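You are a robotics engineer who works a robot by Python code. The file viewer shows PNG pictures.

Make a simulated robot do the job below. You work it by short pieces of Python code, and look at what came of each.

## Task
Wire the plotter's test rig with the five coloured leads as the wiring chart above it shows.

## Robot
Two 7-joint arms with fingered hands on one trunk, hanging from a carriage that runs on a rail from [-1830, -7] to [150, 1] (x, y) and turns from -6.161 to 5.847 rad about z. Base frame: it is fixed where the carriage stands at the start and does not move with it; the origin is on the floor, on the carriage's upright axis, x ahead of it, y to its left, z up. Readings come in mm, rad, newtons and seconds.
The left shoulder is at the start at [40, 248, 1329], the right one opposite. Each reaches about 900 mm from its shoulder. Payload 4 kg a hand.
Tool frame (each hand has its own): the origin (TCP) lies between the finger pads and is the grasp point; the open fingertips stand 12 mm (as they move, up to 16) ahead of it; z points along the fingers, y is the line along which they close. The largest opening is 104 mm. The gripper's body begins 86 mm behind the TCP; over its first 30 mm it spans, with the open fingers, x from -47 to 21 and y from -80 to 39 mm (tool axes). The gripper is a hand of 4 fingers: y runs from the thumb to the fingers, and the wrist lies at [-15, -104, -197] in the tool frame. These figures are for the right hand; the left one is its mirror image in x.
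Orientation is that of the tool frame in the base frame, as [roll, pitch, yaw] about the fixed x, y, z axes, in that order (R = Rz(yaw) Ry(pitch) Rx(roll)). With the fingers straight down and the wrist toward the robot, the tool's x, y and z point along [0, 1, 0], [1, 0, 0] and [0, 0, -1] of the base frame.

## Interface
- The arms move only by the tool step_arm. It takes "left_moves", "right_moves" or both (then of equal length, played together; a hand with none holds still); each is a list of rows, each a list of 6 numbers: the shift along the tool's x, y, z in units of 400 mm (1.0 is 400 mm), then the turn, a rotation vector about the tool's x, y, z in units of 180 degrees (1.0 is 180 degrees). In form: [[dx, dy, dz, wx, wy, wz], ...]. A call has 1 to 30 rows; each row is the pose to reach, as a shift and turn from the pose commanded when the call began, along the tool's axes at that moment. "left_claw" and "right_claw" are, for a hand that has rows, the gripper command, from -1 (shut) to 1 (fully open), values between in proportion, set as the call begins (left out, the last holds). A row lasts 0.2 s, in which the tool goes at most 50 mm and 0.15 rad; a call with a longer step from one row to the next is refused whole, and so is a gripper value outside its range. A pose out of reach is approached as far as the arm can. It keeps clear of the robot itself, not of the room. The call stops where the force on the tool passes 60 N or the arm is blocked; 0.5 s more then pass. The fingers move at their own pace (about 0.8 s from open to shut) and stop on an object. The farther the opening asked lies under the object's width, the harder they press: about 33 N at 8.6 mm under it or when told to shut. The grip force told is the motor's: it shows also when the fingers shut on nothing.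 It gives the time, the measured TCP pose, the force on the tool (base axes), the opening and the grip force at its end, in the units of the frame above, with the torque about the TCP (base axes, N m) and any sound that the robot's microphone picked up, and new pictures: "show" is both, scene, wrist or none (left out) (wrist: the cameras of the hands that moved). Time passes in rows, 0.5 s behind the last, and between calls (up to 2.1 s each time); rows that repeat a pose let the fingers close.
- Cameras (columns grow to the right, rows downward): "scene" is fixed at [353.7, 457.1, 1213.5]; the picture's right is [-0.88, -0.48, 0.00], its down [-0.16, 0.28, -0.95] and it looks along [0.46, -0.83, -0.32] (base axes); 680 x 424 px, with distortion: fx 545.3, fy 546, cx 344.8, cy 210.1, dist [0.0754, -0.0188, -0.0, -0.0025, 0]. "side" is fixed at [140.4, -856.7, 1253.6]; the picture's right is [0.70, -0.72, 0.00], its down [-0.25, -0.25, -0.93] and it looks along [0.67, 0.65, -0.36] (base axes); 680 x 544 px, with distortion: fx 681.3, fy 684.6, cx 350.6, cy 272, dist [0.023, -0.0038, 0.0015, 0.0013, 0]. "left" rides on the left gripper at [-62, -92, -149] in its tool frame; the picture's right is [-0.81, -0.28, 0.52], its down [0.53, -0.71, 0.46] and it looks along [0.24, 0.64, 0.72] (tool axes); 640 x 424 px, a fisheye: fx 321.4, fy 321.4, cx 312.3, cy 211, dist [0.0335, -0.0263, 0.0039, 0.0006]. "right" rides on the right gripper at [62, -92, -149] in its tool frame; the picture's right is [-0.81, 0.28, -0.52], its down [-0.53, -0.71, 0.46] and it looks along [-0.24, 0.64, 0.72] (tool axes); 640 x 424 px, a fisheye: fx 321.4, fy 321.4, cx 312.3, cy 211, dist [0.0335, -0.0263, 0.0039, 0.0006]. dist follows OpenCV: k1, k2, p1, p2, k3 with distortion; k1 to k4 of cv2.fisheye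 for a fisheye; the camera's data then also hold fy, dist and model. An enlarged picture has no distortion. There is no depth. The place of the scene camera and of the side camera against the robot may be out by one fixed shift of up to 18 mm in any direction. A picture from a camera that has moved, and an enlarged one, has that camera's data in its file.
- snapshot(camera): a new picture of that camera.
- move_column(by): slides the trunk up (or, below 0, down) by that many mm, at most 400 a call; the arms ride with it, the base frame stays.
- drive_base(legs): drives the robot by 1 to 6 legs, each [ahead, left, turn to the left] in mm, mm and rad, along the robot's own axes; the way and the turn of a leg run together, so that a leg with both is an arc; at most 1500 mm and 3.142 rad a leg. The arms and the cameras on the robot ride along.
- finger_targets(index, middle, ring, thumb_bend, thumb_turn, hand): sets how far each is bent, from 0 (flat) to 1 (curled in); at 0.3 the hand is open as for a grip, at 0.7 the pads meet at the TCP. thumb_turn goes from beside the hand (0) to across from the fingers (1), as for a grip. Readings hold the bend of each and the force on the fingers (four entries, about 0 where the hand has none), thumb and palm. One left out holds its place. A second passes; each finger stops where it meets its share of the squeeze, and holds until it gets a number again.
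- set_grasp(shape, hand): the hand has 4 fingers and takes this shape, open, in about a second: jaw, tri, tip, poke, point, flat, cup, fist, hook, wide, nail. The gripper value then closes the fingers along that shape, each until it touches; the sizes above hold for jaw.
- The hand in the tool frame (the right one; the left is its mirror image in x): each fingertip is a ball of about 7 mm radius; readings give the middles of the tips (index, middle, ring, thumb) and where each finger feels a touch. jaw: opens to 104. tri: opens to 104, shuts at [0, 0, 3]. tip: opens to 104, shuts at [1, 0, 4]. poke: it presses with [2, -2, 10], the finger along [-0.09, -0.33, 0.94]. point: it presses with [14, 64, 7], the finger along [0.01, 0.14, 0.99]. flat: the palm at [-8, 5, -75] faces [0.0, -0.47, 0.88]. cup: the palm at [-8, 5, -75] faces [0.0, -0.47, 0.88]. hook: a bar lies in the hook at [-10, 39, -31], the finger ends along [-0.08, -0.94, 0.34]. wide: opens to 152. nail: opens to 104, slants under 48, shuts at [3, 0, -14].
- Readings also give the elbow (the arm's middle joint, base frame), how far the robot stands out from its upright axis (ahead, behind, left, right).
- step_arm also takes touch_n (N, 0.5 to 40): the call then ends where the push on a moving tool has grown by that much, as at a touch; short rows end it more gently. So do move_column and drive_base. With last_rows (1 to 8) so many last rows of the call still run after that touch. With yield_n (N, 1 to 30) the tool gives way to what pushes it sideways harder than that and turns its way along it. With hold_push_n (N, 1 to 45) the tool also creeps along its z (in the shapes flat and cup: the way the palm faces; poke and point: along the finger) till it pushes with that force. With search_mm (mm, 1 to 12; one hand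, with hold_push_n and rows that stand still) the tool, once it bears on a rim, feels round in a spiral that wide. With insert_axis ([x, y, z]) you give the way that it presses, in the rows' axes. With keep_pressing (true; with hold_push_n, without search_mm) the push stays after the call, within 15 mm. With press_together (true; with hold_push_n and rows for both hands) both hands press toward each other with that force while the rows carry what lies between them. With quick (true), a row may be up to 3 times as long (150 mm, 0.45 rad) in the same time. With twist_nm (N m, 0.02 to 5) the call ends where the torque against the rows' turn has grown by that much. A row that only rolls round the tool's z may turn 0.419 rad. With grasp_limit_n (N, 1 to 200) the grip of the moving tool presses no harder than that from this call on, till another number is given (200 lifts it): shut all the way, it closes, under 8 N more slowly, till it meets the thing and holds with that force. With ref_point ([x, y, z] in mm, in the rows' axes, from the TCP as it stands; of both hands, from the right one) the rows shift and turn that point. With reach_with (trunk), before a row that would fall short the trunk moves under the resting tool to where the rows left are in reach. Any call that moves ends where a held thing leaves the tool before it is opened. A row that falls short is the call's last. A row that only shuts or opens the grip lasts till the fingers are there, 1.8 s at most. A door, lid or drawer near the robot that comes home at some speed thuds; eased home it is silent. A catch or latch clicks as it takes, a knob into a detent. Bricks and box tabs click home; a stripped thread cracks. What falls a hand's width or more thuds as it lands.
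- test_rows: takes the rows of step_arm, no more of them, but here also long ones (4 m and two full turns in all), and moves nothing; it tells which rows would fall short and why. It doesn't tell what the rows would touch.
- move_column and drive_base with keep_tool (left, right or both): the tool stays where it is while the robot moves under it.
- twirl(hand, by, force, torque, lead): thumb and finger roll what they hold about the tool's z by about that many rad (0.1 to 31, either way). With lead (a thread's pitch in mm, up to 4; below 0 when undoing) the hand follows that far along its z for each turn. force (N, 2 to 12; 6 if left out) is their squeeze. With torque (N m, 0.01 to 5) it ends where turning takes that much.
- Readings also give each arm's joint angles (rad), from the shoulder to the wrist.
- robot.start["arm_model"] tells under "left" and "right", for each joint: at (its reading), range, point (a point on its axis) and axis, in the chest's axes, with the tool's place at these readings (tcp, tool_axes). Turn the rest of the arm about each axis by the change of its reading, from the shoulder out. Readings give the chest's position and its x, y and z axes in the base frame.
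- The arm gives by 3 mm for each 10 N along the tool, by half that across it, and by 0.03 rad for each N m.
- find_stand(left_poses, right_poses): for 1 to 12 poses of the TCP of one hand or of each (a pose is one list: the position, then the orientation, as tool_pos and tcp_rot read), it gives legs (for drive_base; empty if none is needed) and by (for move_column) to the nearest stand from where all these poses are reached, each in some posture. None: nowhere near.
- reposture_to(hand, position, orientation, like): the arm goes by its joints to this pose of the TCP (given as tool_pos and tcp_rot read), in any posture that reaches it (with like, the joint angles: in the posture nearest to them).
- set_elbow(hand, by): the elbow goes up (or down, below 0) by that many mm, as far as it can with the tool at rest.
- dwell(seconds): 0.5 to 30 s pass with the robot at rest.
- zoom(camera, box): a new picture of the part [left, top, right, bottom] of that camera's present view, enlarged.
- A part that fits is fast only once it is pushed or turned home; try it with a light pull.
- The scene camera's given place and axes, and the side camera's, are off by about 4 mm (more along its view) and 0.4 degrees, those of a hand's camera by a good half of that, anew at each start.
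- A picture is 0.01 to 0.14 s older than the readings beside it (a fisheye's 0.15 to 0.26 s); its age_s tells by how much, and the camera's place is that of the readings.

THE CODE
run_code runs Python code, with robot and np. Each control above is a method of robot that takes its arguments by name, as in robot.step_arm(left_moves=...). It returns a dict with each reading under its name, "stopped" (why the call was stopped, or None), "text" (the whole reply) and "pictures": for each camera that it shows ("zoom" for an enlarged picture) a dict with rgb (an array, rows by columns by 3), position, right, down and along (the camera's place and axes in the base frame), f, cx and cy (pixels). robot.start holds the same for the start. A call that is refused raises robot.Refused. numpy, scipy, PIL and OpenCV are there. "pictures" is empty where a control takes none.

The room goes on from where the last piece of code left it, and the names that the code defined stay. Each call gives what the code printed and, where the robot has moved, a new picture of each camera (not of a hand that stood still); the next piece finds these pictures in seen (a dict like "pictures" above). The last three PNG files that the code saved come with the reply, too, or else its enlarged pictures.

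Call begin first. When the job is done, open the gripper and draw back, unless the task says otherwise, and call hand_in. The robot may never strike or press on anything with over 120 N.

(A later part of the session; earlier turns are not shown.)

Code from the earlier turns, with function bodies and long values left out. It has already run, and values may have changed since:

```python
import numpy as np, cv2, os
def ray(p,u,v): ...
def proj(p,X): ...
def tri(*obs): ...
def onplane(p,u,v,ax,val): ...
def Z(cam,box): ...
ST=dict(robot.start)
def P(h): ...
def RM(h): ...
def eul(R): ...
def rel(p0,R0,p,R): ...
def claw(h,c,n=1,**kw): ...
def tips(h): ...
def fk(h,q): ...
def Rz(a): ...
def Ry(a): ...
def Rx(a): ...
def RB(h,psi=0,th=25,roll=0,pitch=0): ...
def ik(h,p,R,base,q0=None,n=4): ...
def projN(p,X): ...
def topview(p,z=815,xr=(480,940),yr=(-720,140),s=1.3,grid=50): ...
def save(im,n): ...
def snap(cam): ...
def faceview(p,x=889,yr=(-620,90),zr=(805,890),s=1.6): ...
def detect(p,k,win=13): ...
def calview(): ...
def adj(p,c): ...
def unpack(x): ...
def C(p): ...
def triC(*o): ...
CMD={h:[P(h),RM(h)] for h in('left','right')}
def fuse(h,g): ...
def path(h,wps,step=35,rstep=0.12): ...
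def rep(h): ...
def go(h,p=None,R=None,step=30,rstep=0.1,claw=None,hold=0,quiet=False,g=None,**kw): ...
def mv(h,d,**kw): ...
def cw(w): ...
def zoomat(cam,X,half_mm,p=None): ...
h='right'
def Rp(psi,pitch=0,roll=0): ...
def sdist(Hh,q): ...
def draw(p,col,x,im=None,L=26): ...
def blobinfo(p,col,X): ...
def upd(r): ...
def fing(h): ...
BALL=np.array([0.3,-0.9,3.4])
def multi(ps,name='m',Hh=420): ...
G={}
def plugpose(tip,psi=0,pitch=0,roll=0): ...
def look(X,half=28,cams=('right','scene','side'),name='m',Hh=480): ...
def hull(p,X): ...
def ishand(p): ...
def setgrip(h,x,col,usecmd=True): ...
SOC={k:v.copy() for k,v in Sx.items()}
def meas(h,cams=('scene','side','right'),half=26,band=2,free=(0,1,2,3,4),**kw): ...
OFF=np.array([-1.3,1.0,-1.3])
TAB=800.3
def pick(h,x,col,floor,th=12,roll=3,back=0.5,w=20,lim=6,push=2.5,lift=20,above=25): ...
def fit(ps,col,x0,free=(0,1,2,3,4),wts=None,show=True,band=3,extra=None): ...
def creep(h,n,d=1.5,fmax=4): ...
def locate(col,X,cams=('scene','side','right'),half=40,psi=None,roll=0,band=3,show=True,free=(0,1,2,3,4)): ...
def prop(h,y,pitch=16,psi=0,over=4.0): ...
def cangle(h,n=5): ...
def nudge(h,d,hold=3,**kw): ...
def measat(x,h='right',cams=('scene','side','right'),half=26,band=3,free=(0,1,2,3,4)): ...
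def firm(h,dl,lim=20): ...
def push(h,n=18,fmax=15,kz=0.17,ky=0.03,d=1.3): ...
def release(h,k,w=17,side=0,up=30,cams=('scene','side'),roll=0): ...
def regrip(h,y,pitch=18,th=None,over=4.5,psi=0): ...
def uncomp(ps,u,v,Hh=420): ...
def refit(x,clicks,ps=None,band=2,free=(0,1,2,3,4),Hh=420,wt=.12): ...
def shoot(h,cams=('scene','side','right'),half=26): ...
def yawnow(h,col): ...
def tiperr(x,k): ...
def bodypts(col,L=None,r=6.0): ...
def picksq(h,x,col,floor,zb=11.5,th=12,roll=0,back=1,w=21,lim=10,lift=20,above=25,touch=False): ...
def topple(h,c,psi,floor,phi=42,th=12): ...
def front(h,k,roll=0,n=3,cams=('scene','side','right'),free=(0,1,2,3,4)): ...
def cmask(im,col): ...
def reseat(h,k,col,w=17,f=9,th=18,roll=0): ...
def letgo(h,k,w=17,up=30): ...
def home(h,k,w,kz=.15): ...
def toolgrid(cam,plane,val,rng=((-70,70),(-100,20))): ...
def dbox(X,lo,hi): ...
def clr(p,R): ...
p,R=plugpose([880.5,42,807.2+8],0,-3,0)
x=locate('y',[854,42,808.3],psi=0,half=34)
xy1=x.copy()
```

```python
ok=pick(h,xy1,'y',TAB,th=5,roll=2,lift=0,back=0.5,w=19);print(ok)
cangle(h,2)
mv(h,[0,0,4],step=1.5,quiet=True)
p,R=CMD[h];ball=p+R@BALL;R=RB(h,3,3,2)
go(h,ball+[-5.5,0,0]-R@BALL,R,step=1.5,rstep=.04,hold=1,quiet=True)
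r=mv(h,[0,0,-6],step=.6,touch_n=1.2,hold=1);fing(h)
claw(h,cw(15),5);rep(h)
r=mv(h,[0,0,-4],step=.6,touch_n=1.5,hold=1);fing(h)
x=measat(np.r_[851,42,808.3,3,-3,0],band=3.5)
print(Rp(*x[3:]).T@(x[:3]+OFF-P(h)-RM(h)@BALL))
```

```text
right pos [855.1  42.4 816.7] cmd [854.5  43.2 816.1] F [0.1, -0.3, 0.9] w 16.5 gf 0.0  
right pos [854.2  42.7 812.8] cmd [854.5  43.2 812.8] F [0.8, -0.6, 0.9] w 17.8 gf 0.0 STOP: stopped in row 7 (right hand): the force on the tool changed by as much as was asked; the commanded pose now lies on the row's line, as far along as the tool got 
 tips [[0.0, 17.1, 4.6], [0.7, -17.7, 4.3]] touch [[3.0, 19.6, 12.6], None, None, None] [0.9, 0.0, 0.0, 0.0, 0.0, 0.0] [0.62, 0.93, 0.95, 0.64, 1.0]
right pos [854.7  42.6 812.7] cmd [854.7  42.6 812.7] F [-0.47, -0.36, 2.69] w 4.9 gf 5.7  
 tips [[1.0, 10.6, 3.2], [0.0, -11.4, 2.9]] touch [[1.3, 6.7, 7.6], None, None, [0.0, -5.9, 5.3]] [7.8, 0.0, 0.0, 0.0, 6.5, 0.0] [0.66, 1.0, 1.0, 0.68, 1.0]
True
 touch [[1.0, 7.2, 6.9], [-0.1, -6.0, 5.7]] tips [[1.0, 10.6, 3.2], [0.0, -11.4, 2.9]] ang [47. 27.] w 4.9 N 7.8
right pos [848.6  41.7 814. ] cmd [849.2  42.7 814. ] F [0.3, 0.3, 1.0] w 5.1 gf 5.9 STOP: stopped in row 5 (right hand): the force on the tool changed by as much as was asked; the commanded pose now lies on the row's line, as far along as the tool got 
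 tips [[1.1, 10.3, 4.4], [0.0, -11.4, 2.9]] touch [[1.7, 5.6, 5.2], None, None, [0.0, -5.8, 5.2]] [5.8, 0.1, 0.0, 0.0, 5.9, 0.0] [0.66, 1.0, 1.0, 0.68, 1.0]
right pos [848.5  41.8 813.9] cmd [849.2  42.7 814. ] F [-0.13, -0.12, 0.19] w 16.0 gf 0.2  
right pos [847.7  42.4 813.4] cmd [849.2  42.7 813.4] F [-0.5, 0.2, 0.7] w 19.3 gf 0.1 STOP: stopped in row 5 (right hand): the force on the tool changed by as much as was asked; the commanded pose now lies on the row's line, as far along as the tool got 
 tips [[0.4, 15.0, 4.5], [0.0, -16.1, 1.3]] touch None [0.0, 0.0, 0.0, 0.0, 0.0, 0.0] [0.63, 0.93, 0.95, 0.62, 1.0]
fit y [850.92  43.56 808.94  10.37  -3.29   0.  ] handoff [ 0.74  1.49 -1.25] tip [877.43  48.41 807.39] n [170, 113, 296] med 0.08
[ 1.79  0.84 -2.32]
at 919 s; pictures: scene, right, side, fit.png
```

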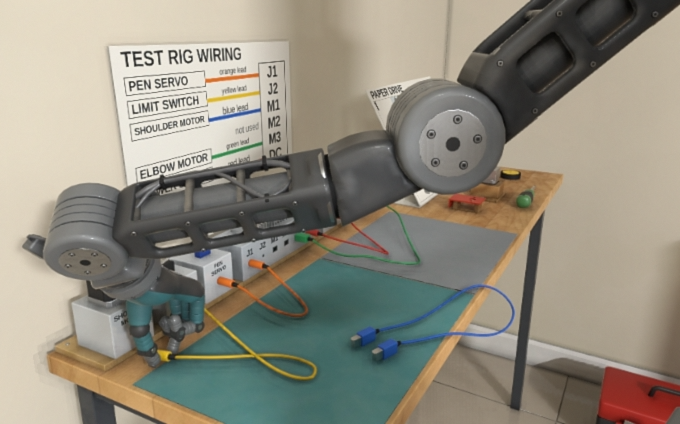

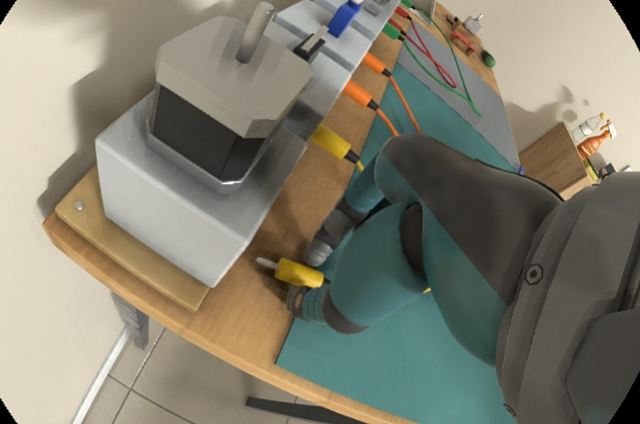

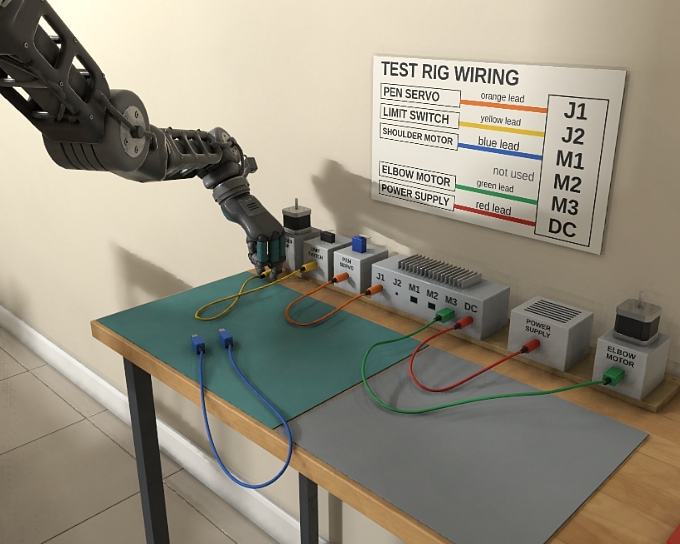

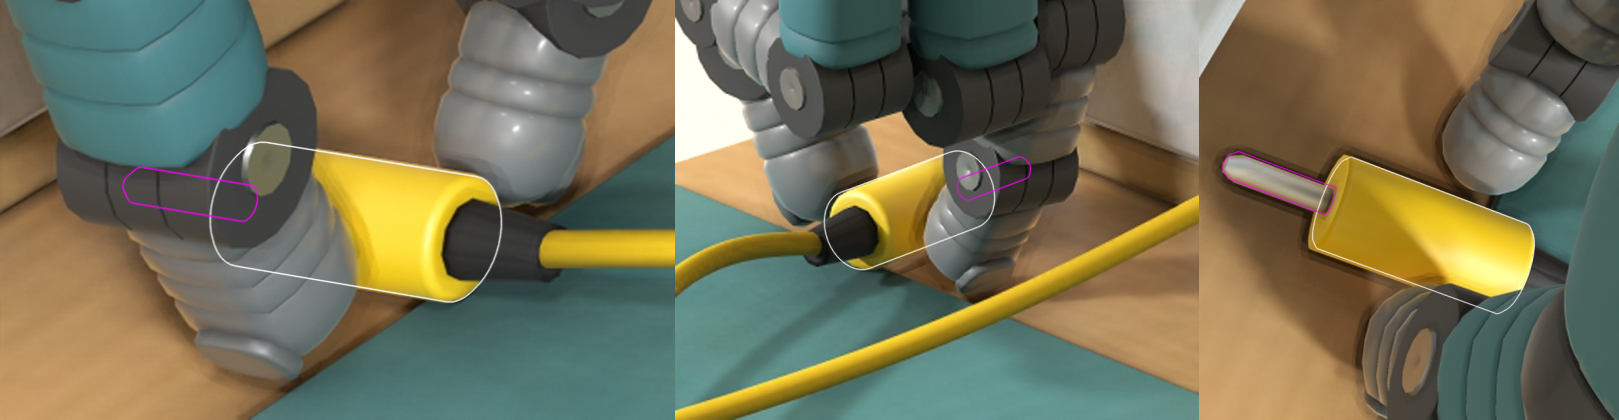

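```python
R=RB(h,9.5,10,2);c=x[:3]+OFF-0.3*Rp(9.5)[:,0];c[2]=(CMD[h][0]+CMD[h][1]@BALL)[2]+1.2
go(h,c-R@BALL,R,step=1,rstep=.03,hold=1,quiet=True)
r=mv(h,[0,0,-5],step=.5,touch_n=1.8,hold=1);fing(h)
r=go(h,claw=-1,hold=6,grasp_limit_n=7,hold_push_n=2.5);cangle(h,3)
G['R']=CMD[h][1].T@Rp(*x[3:6]);G['c']=CMD[h][1].T@(x[:3]-CMD[h][0]);G['tip']=G['c']+G['R'][:,0]*27
mv(h,[-4,0,12],step=2,hold=1,quiet=True);go(h,claw=-1,hold=5,grasp_limit_n=10,quiet=True);cangle(h,5)
x=meas(h,band=3);setgrip(h,x,'y')
```

```text
right pos [848.1  43.2 813.3] cmd [848.6  43.4 813.3] F [0.2, 0.3, 0.5] w 15.9 gf 0.0 STOP: stopped in row 4 (right hand): the force on the tool changed by as much as was asked; the commanded pose now lies on the row's line, as far along as the tool got 
 tips [[0.4, 15.0, 4.5], [0.4, -16.0, 3.7]] touch [None, None, None, [-6.6, -17.9, 12.4]] [0.0, 0.1, 0.0, 0.0, 0.5, 0.0] [0.63, 0.93, 0.95, 0.64, 1.0]
right pos [848.6  43.3 812.8] cmd [848.6  43.3 812.8] F [-0.47, 0.17, 2.89] w 9.9 gf 6.9  
 touch [[0.3, 5.5, 5.0], [-0.9, -7.4, 5.2]] tips [[1.6, 11.0, 4.1], [-0.2, -11.4, 3.3]] ang [10. 26.] w 9.9 N 5.9
 touch [[-0.5, 6.0, 5.0], [-0.0, -5.0, 4.0]] tips [[1.6, 11.0, 4.1], [0.1, -10.6, 1.7]] ang [11. 22.] w 8.6 N 8.0
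fit y [847.72  43.62 819.2   13.76  -4.84   0.  ] handoff [-1.41  0.72 -0.93] tip [873.85  50.02 816.92] n [156, 108, 274] med 0.14
in hand: centre [2.11 0.39 6.05] tip [28.12 -1.55 13.02] axis [ 0.96 -0.07  0.26]
at 932 s; pictures: scene, right, side, fit.png
```

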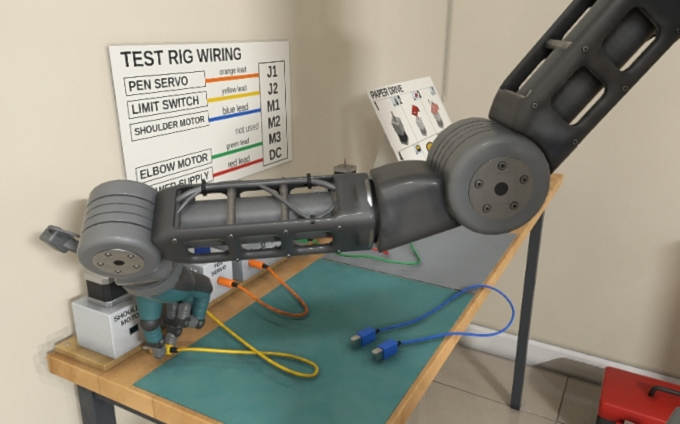

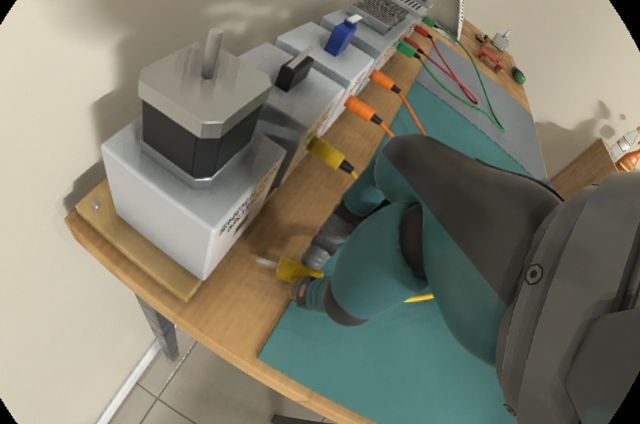

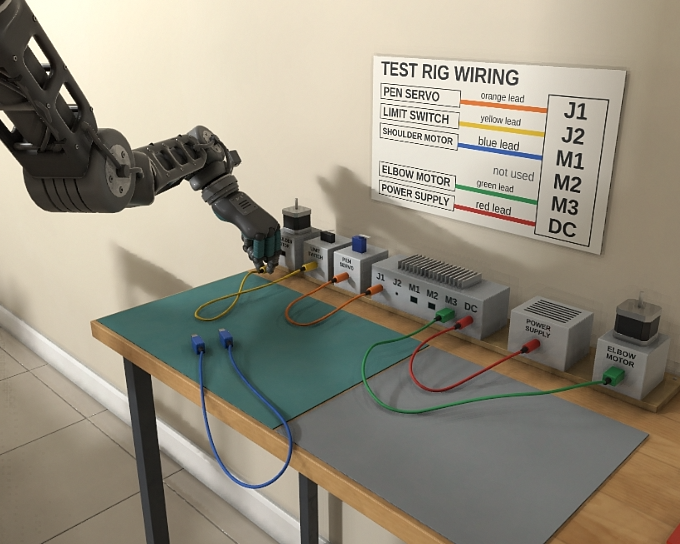

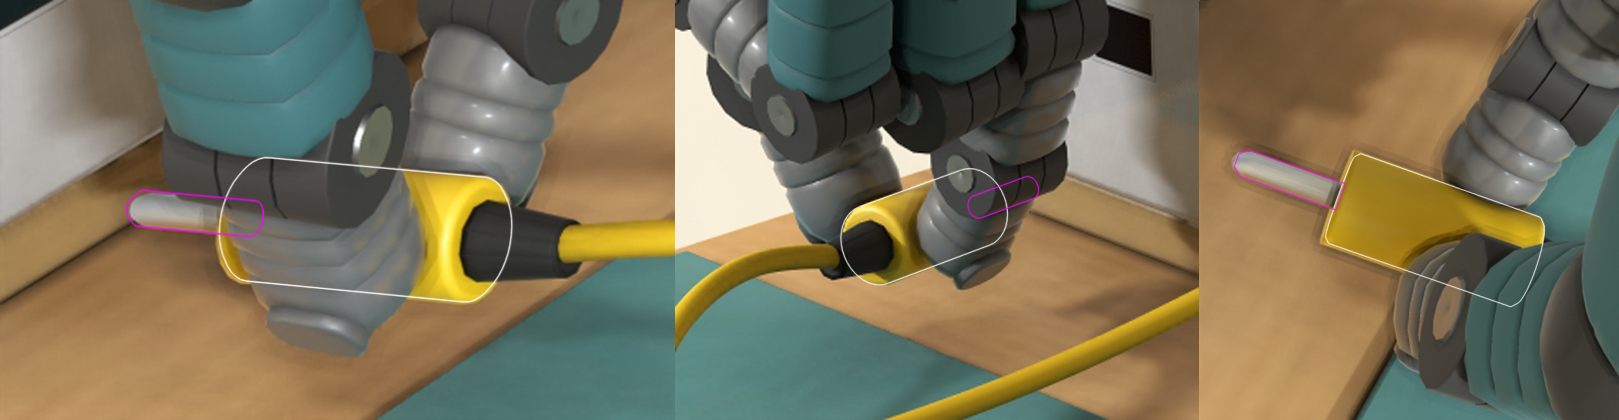

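```python
mv(h,[-4,20,14],step=5,quiet=True)
print(prop(h,85.5,pitch=23,over=2.5,psi=3))
go(h,claw=-1,hold=4,grasp_limit_n=3);cangle(h,2)
for i in range(10):
    r,F=nudge(h,[0.1,0,-.7],hold=2);t=ST[h+'_touch'];print('    ',t[0],t[3])
    if F[2]>5 or t[0] is None or t[3] is None:break
cangle(h,3)
x=meas(h,band=3.5)
```

```text
right pos [874.6  84.4 816.3] cmd [875.   84.7 816. ] F [-0.5, 0.5, -0.4] w 9.9 gf 10.2  
 tips [[1.3, 11.2, 2.5], [-0.7, -10.2, 2.4]] touch [[0.3, 6.4, 5.7], None, None, [0.1, -4.9, 4.4]] [7.9, 0.0, 0.0, 0.1, 8.7, 0.0] [0.67, 1.0, 1.0, 0.67, 1.0]
True
right pos [874.6  84.3 816.4] cmd [875.   84.7 816. ] F [-0.21, 0.25, 0.03] w 10.4 gf 3.0  
 touch [[-0.2, 6.3, 5.1], [0.2, -4.8, 5.2]] tips [[1.5, 13.1, 4.1], [0.3, -11.6, 2.8]] ang [ 8. 19.] w 10.4 N 2.0
  [875.1  84.7 815.3] [873.9  84.9 815.6] [ 0.1   0.03 -0.44] 10.4 2.1  
     [0.1, 7.6, 5.5] [0.3, -5.1, 4.7]
  [875.2  84.7 814.6] [873.9  85.  815.7] [0.26 0.55 0.32] 10.4 2.3  
     [0.3, 7.8, 5.0] [0.5, -5.1, 5.5]
  [875.3  84.7 813.9] [874.   85.  815.1] [-0.27  0.02  1.23] 10.2 2.5  
     [-0.5, 7.0, 4.3] [0.2, -5.1, 4.9]
  [875.4  84.7 813.2] [875.1  85.9 813.9] [-1.08  0.59  2.77] 10.2 2.7  
     [-0.5, 7.1, 5.0] [-0.4, -4.7, 4.9]
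  [875.5  84.7 812.5] [875.1  86.  813.8] [-1.1   0.23  2.61] 10.2 3.0  
     [0.7, 7.2, 4.6] [0.1, -4.3, 4.0]
  [875.6  84.7 811.8] [875.3  86.2 813.4] [-1.6  -0.17  4.17] 10.3 3.4  
     [0.6, 7.1, 3.9] [0.1, -5.2, 3.8]
  [875.7  84.7 811.1] [876.   84.5 814.6] [-1.59 -0.22  4.69] 10.4 3.5  
     [0.0, 6.7, 3.8] [-0.2, -5.2, 4.4]
  [875.8  84.7 810.4] [875.   85.6 813.5] [-2.27 -0.19  5.53] 10.8 3.8  
     [0.6, 6.9, 4.0] [0.3, -5.1, 4.0]
 touch [[0.1, 7.3, 3.9], [-0.2, -5.3, 4.0]] tips [[1.5, 13.1, 4.1], [0.3, -11.6, 2.8]] ang [-2. 11.] w 10.8 N 3.8
fit y [880.28  80.02 805.3    2.28  19.97  -0.02] handoff [0.27 6.9  6.82] tip [905.63  81.03 814.52] n [78, 9, 316] med 0.08
at 949 s; pictures: scene, right, side, fit.png
```

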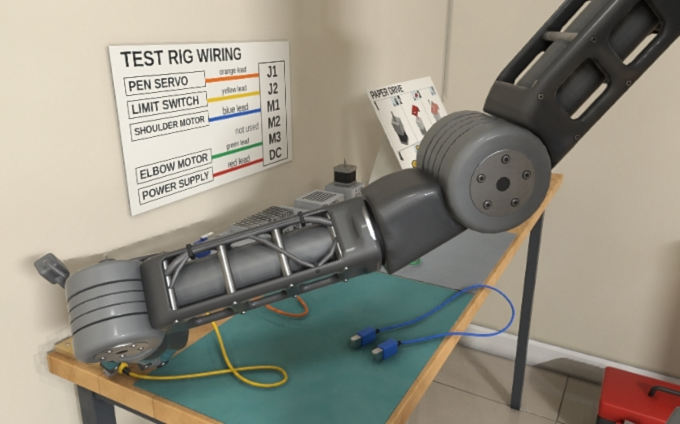

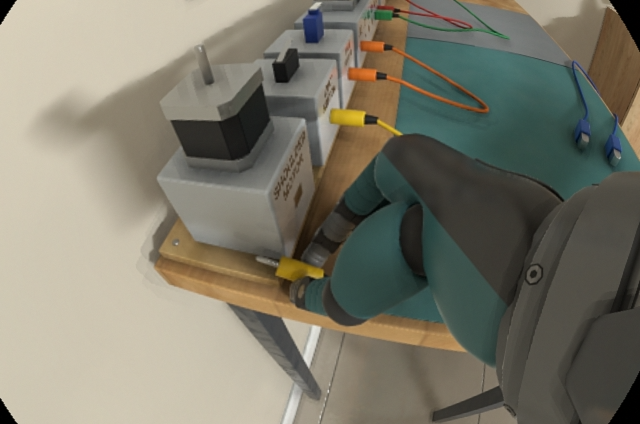

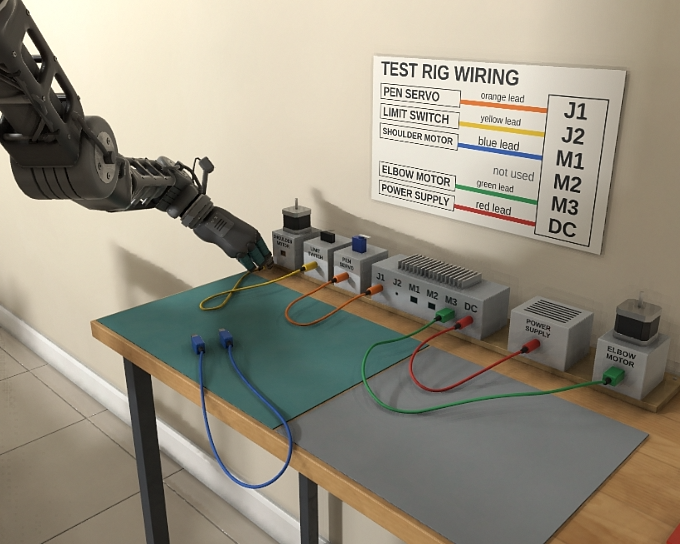

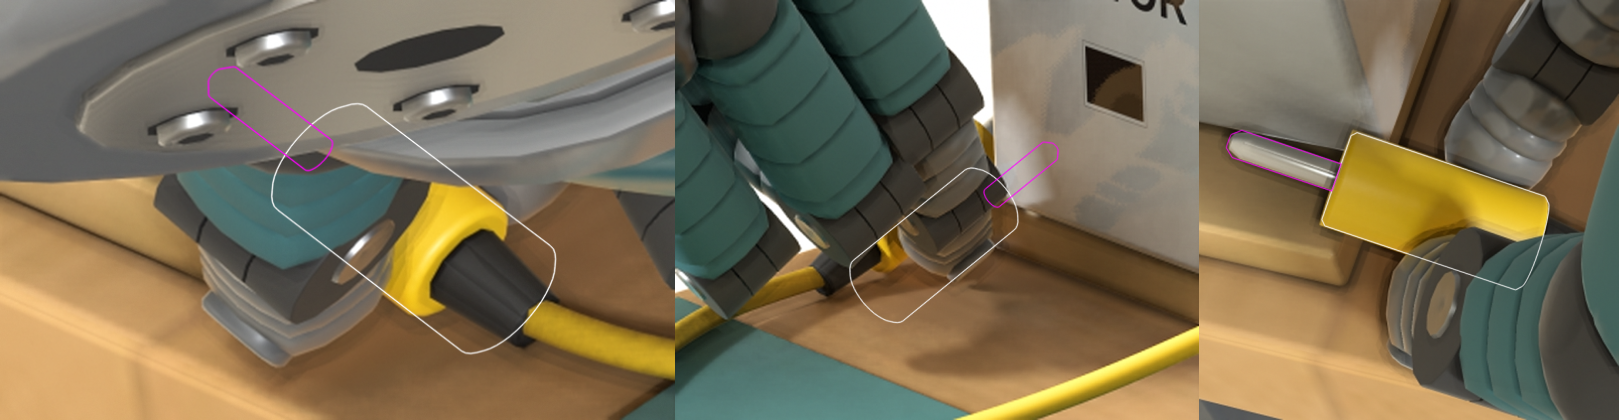

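```python
go(h,claw=-1,hold=5,grasp_limit_n=10,quiet=True)
nudge(h,[-.3,0,3.5],hold=2);mv(h,[-3,0,7],step=2,quiet=True);mv(h,[-30,0,12],step=5,quiet=True);cangle(h,3)
G['c']=G['c']+[0.4,0,-1.8];G['tip']=G['c']+G['R'][:,0]*27
go(h,*plugpose([860,45,860],0,0,0),step=8,rstep=.07,hold=2)
x=meas(h,band=3);setgrip(h,x,'y');cangle(h,3)
```

```text
[875.5  84.7 813.9] [874.8  84.7 813.2] [ 0.11  0.36 -0.06] 9.0 8.4  
 touch [[2.0, 6.5, 4.6], [0.9, -5.1, 4.0]] tips [[1.3, 11.1, 3.3], [0.5, -10.8, 2.1]] ang [16. 18.] w 8.1 N 8.0
right pos [828.4  46.  863.8] cmd [829.2  45.6 863.6] F [-0.11, -0.58, -0.01] w 7.4 gf 9.8  
fit y [834.91  43.8  859.23  -3.47   0.73   0.04] handoff [0.99 3.69 0.24] tip [861.85  42.17 859.58] n [130, 143, 292] med 0.12
in hand: centre [4.5  1.59 5.61] tip [30.68  1.27 12.21] axis [ 0.97 -0.01  0.24]
 touch [[2.4, 6.9, 4.6], [1.9, -4.9, 3.7]] tips [[1.3, 11.1, 3.3], [2.2, -10.2, 3.1]] ang [18.  7.] w 7.4 N 7.9
at 959 s; pictures: scene, right, side, fit.png
```

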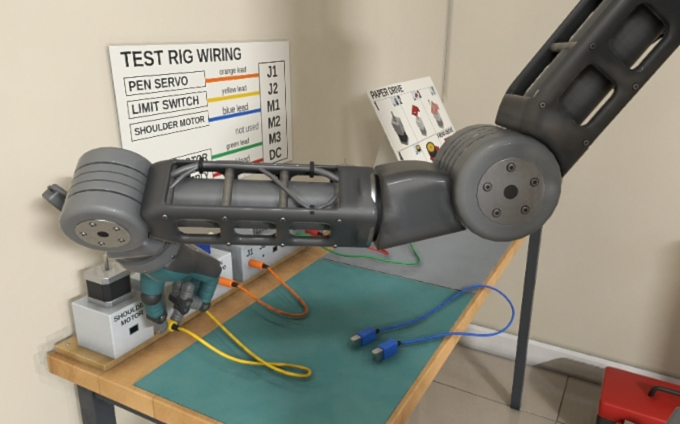

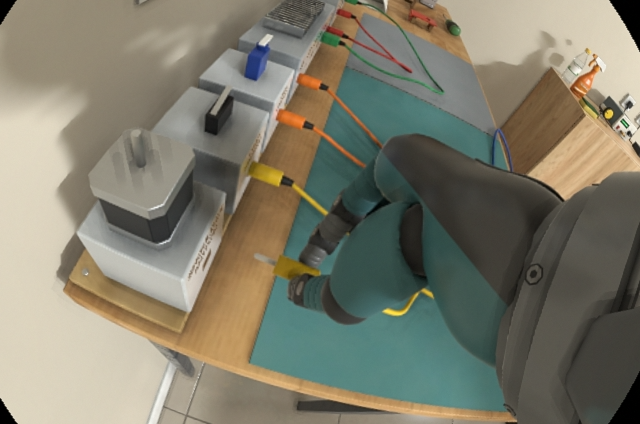

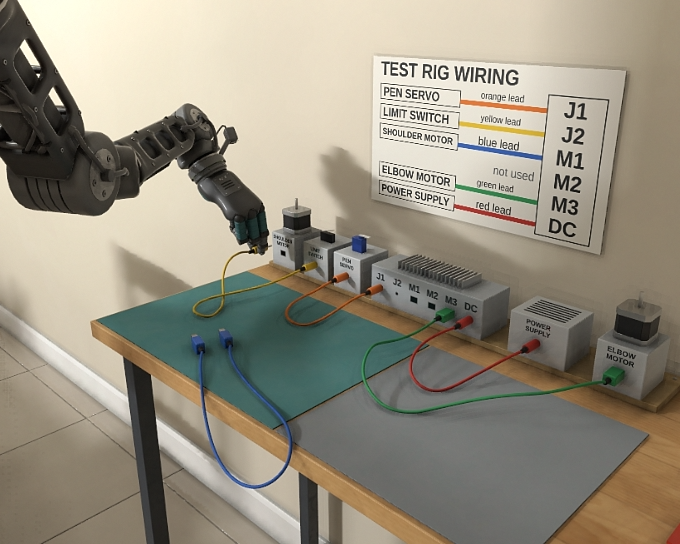

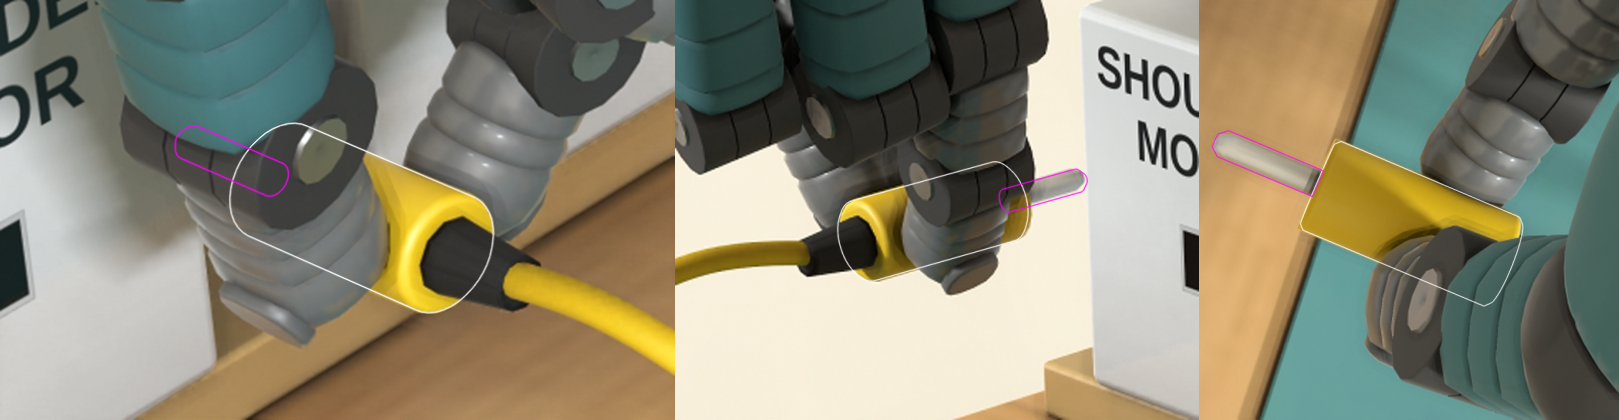

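```python
go(h,*plugpose([800,30,940],0,0,0),step=12,quiet=True)
r=go(h,*plugpose([770,-50,1080],0,0,0),step=12,hold=4);cangle(h,1)
```

```text
SHORT ['chest position: [143.4, 0.1, 1331.2]', 'chest axes: [[0.7867, 0.6174, 0.0], [-0.6174, 0.7867, 0.0], [0.0, 0.0, 1.0]]']
right pos [ 754.    -1.7 1000.5] cmd [ 755.    -1.1 1001. ] F [0.0, -0.2, -0.4] w 7.4 gf 10.1  
 touch [[2.6, 7.0, 6.4], [2.2, -5.4, 3.8]] tips [[1.3, 11.1, 3.3], [2.2, -10.2, 3.1]] ang [37.  8.] w 7.4 N 7.5
at 964 s; pictures: scene, right, side
```

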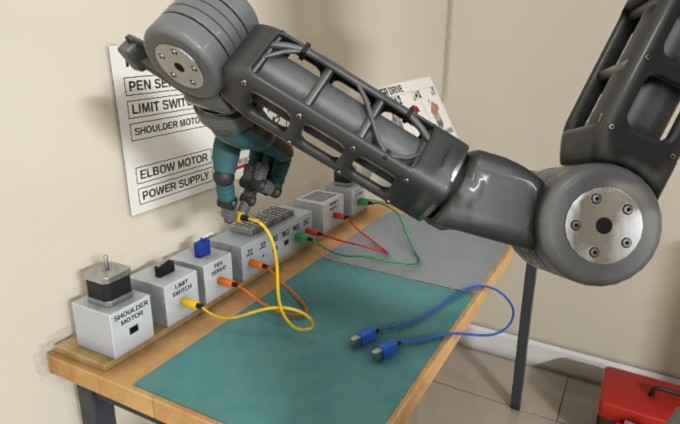

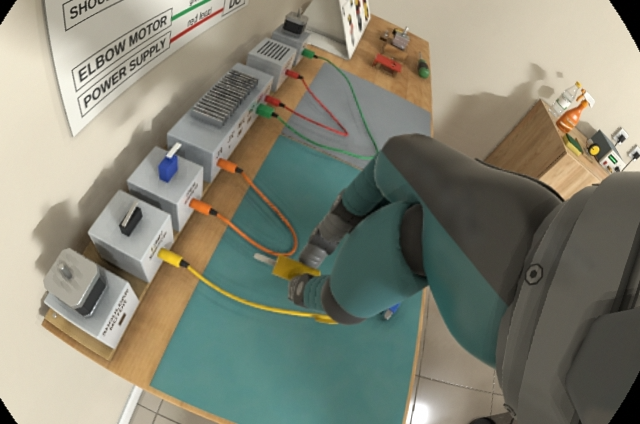

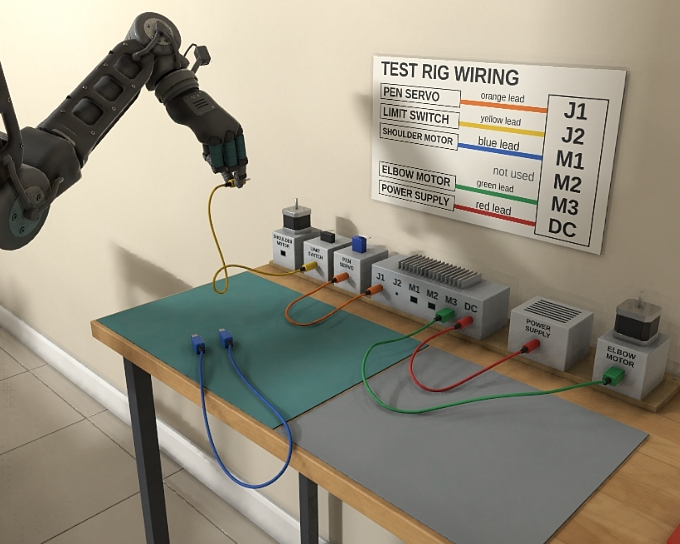

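```python
print(ST['right_joint angles'],ST['trunk travel left (down, up)'])
r=upd(robot.move_column(by=110));print(r['stopped']);CMD[h][0]=P(h);rep(h)
upd(robot.dwell(seconds=2))
ps=[zoomat('scene',[750,-10,920],170),zoomat('side',[750,-10,920],170)];multi(ps,'m',520)
```

```text
[0.368, -0.229, 0.213, 1.787, -1.061, -2.014, 1.696] [-452.0, 311.0]
None
right pos [ 753.5   -1.9 1111.8] cmd [ 753.5   -1.9 1111.8] F [0.2, -0.6, 0.1] w 7.5 gf 10.0
at 968 s; pictures: scene, right, left, side, m.png
```

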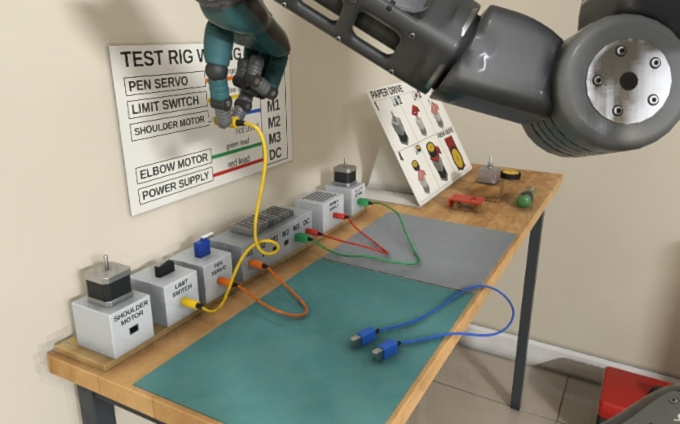

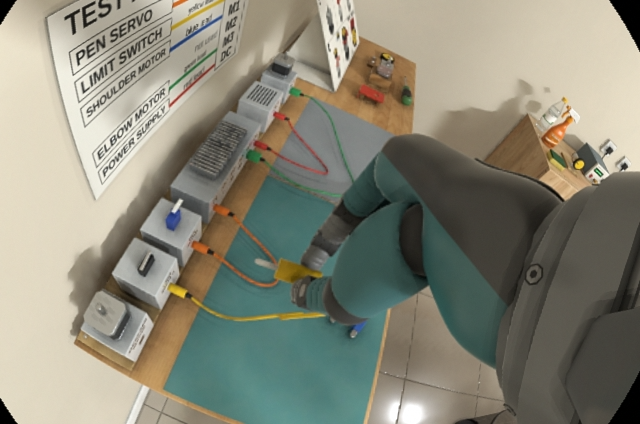

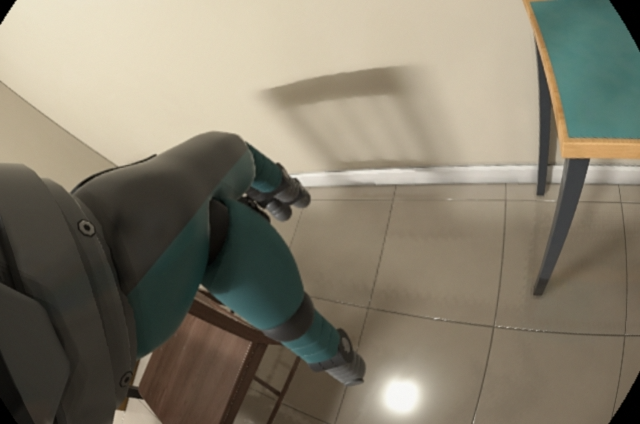

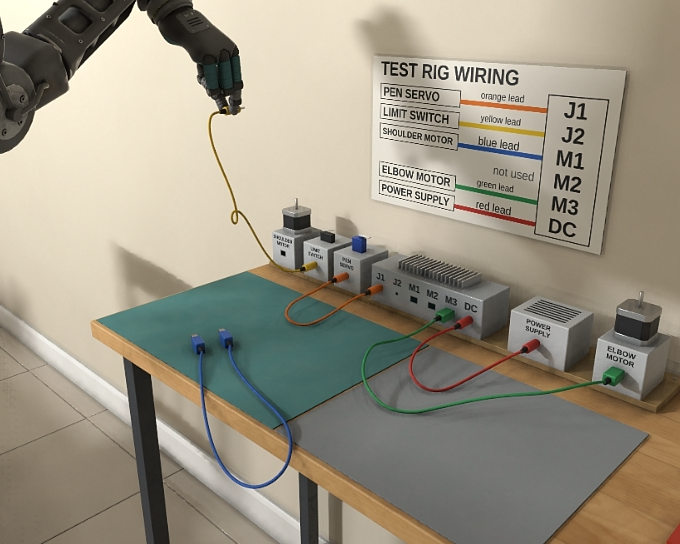

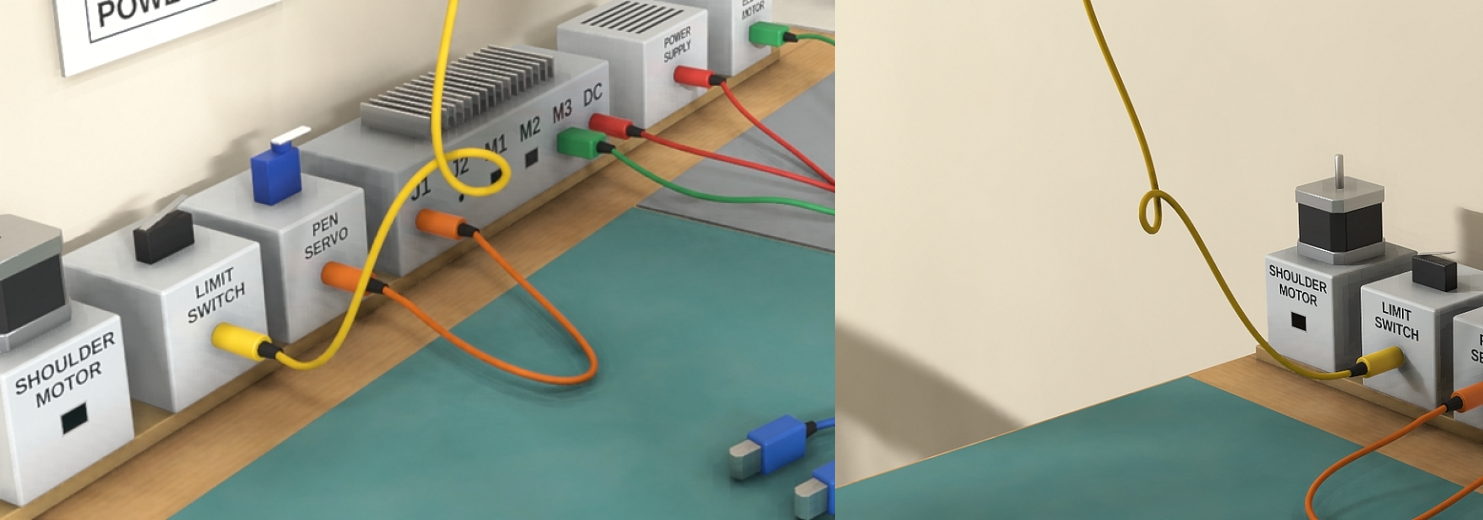

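```python
r=upd(robot.move_column(by=-110));print(r['stopped']);CMD[h][0]=P(h);fuse(h,.5)
go(h,*plugpose([790,-60,960],0,0,0),step=12,quiet=True)
go(h,*plugpose([815,-215,915],0,0,0),step=12,hold=3);cangle(h,3);print(ST['right_joint angles'])
ps=[zoomat('scene',[770,-130,850],150),zoomat('side',[770,-130,850],150)];multi(ps,'m',520)
```

```text
None
right pos [ 782.8 -213.3  919.4] cmd [ 782.4 -213.5  919.4] F [-0.4, 0.25, -0.17] w 8.2 gf 9.8  
 touch [[-0.1, 6.1, 5.2], [0.1, -6.5, 3.8]] tips [[0.6, 10.7, 4.1], [-0.3, -10.2, 2.8]] ang [13. 15.] w 8.2 N 7.9
[0.033, 0.117, 0.473, 1.866, -0.569, -1.813, 1.682]
at 977 s; pictures: scene, right, left, side, m.png
```

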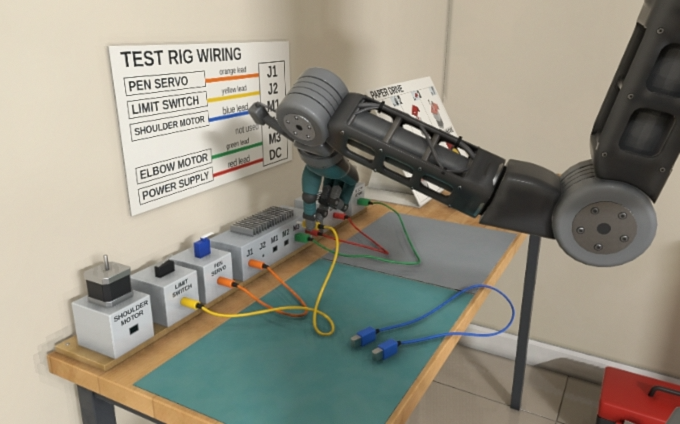

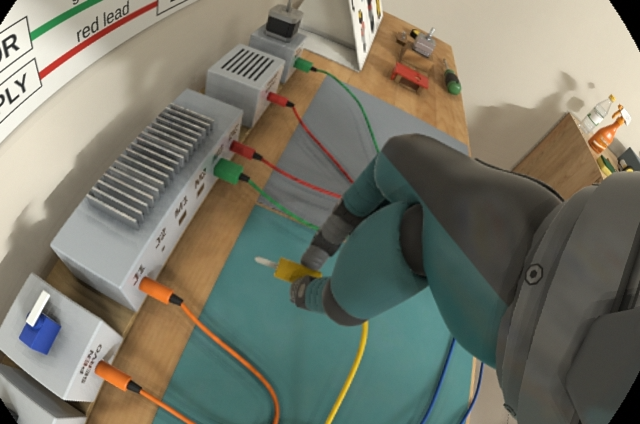

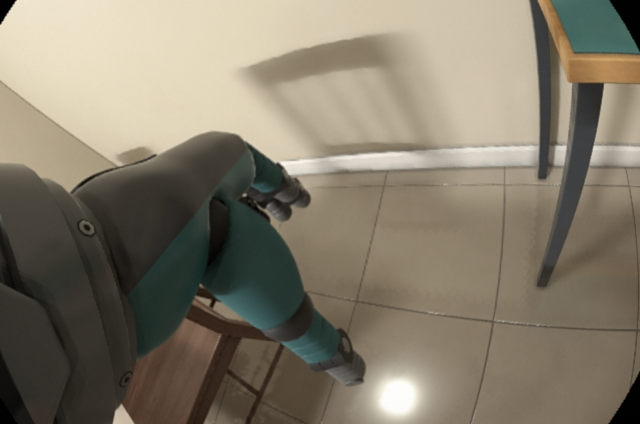

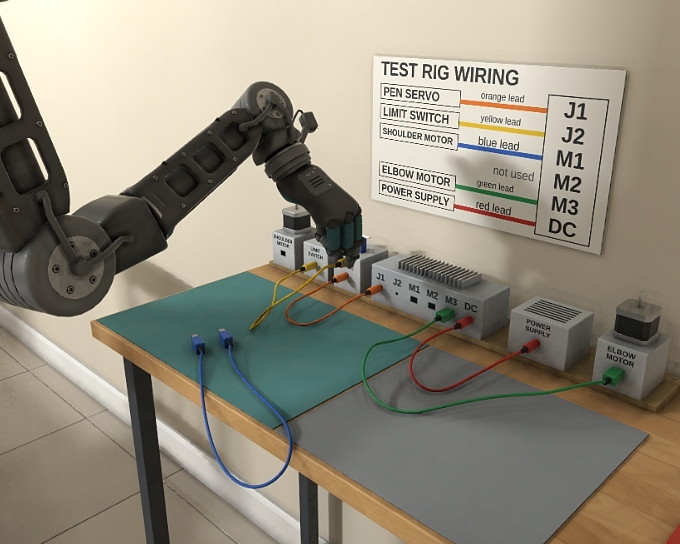

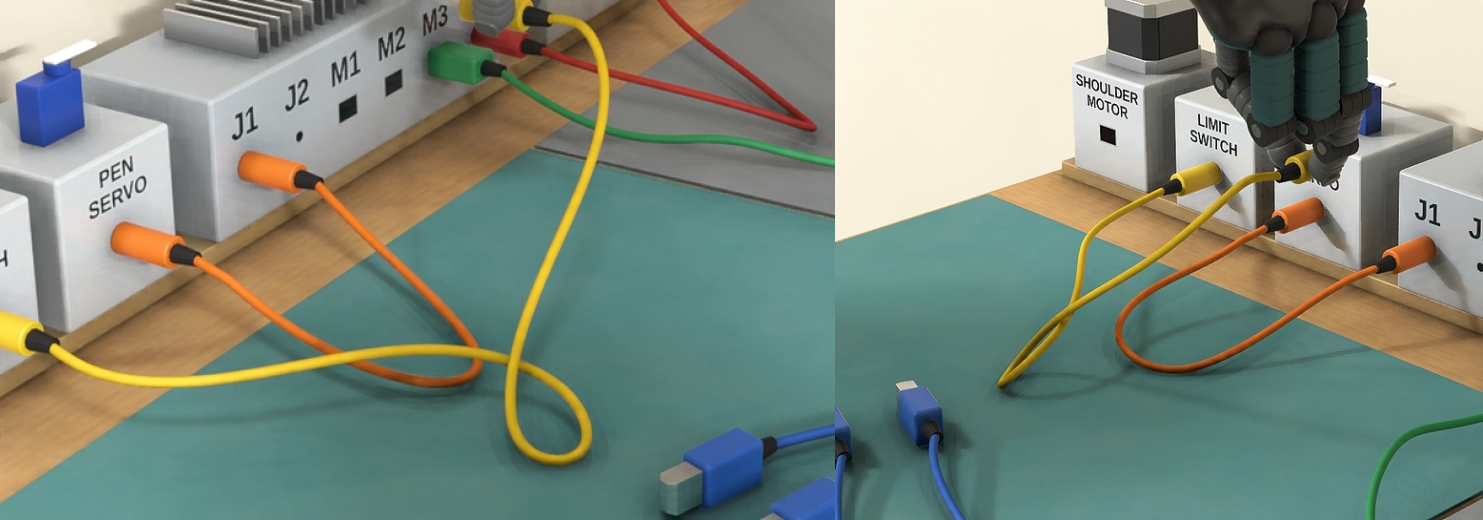

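```python
k='J2'
go(h,*plugpose(SOC[k]+[-20,-2,30],0,0,0),step=8,quiet=True)
r=go(h,*plugpose(SOC[k]+[-12,0,0],0,0,0),step=4,hold=2,touch_n=2.5,g=0)
x=meas(h,band=3);print(tiperr(x,k));cangle(h,2)
```

```text
right pos [ 848.1 -218.9  840.4] cmd [ 846.6 -220.1  841.4] F [0.25, 0.23, 0.14] w 8.2 gf 9.8  
fit y [ 852.77 -218.87  836.05    3.42   -0.24    0.  ] handoff [-1.13  0.99 -1.51] tip [ 879.72 -217.26  835.94] n [141, 100, 259] med 0.12
[-11.63   4.29  -1.06]
 touch [[0.2, 5.7, 5.4], [0.0, -5.8, 4.1]] tips [[0.6, 10.7, 4.1], [-0.3, -10.2, 2.8]] ang [14. 16.] w 8.2 N 7.9
at 983 s; pictures: scene, right, side, fit.png
```

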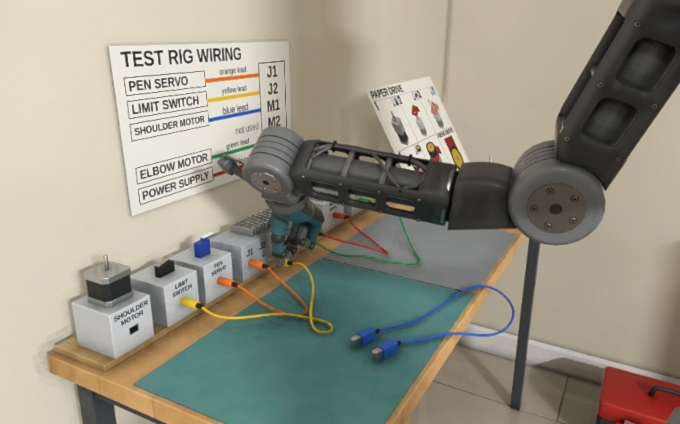

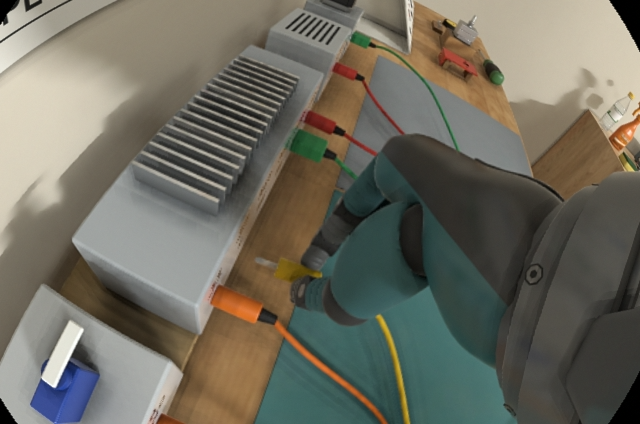

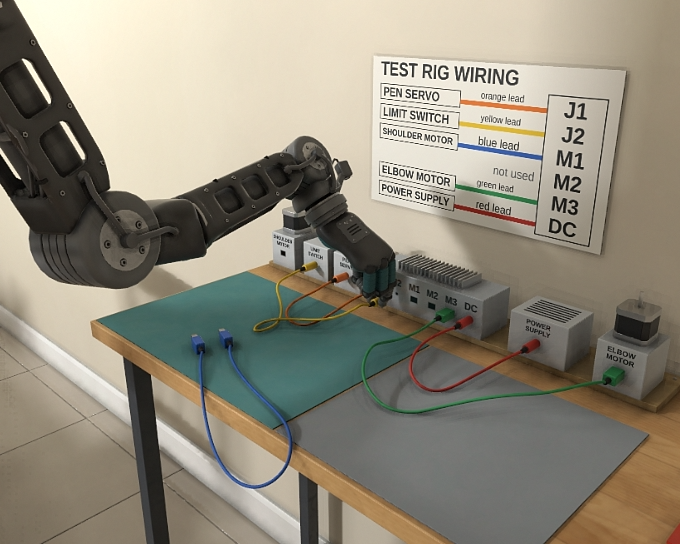

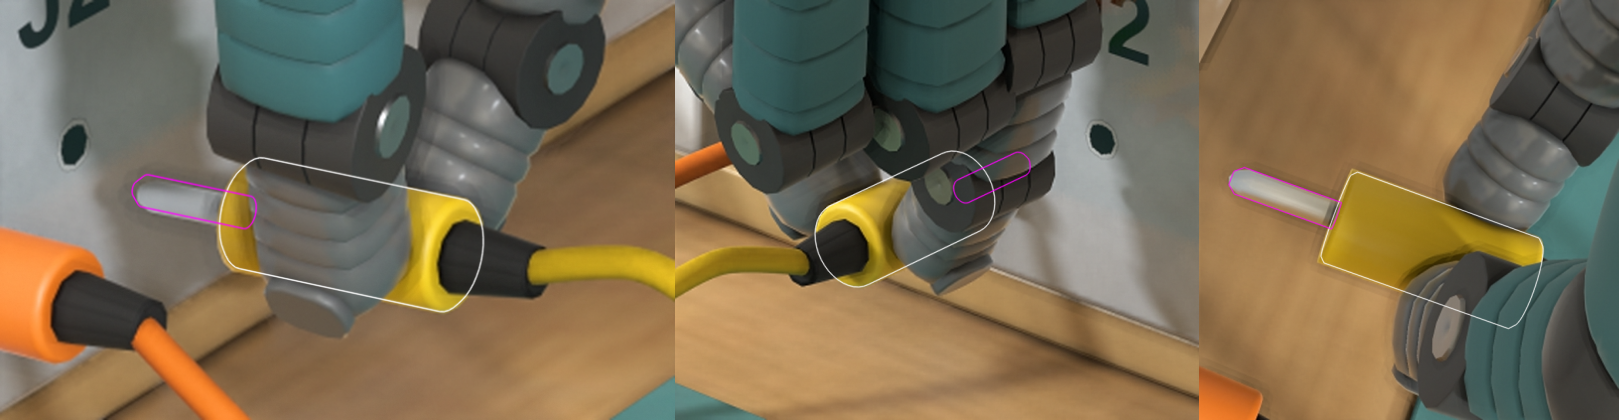

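```python
setgrip(h,x,'y')
r=go(h,*plugpose(SOC[k]+[-3,0,0],0.5,0,0),step=1.5,rstep=.03,hold=3,touch_n=2)
x=meas(h,band=2.5);print(tiperr(x,k))
for q in G['ps']: print(np.array(projN(C(q),SOC[k]))*420/q['rgb'].shape[0])
```

```text
in hand: centre [ 4.62 -1.05  6.72] tip [30.69 -2.98 13.48] axis [ 0.97 -0.07  0.25]
right pos [ 856.8 -222.   842.3] cmd [ 855.1 -222.7  842.3] F [-0.17, 0.18, 0.0] w 8.2 gf 10.2  
fit y [ 860.91 -222.52  837.54   -0.1    -0.25    0.  ] handoff [ 0.15  0.81 -1.94] tip [ 887.91 -222.56  837.42] n [151, 99, 298] med 0.13
[-3.44 -1.01  0.42]
[139.49 162.15]
[383.59 158.06]
[ 20.52 132.88]
at 985 s; pictures: scene, right, side, fit.png
```

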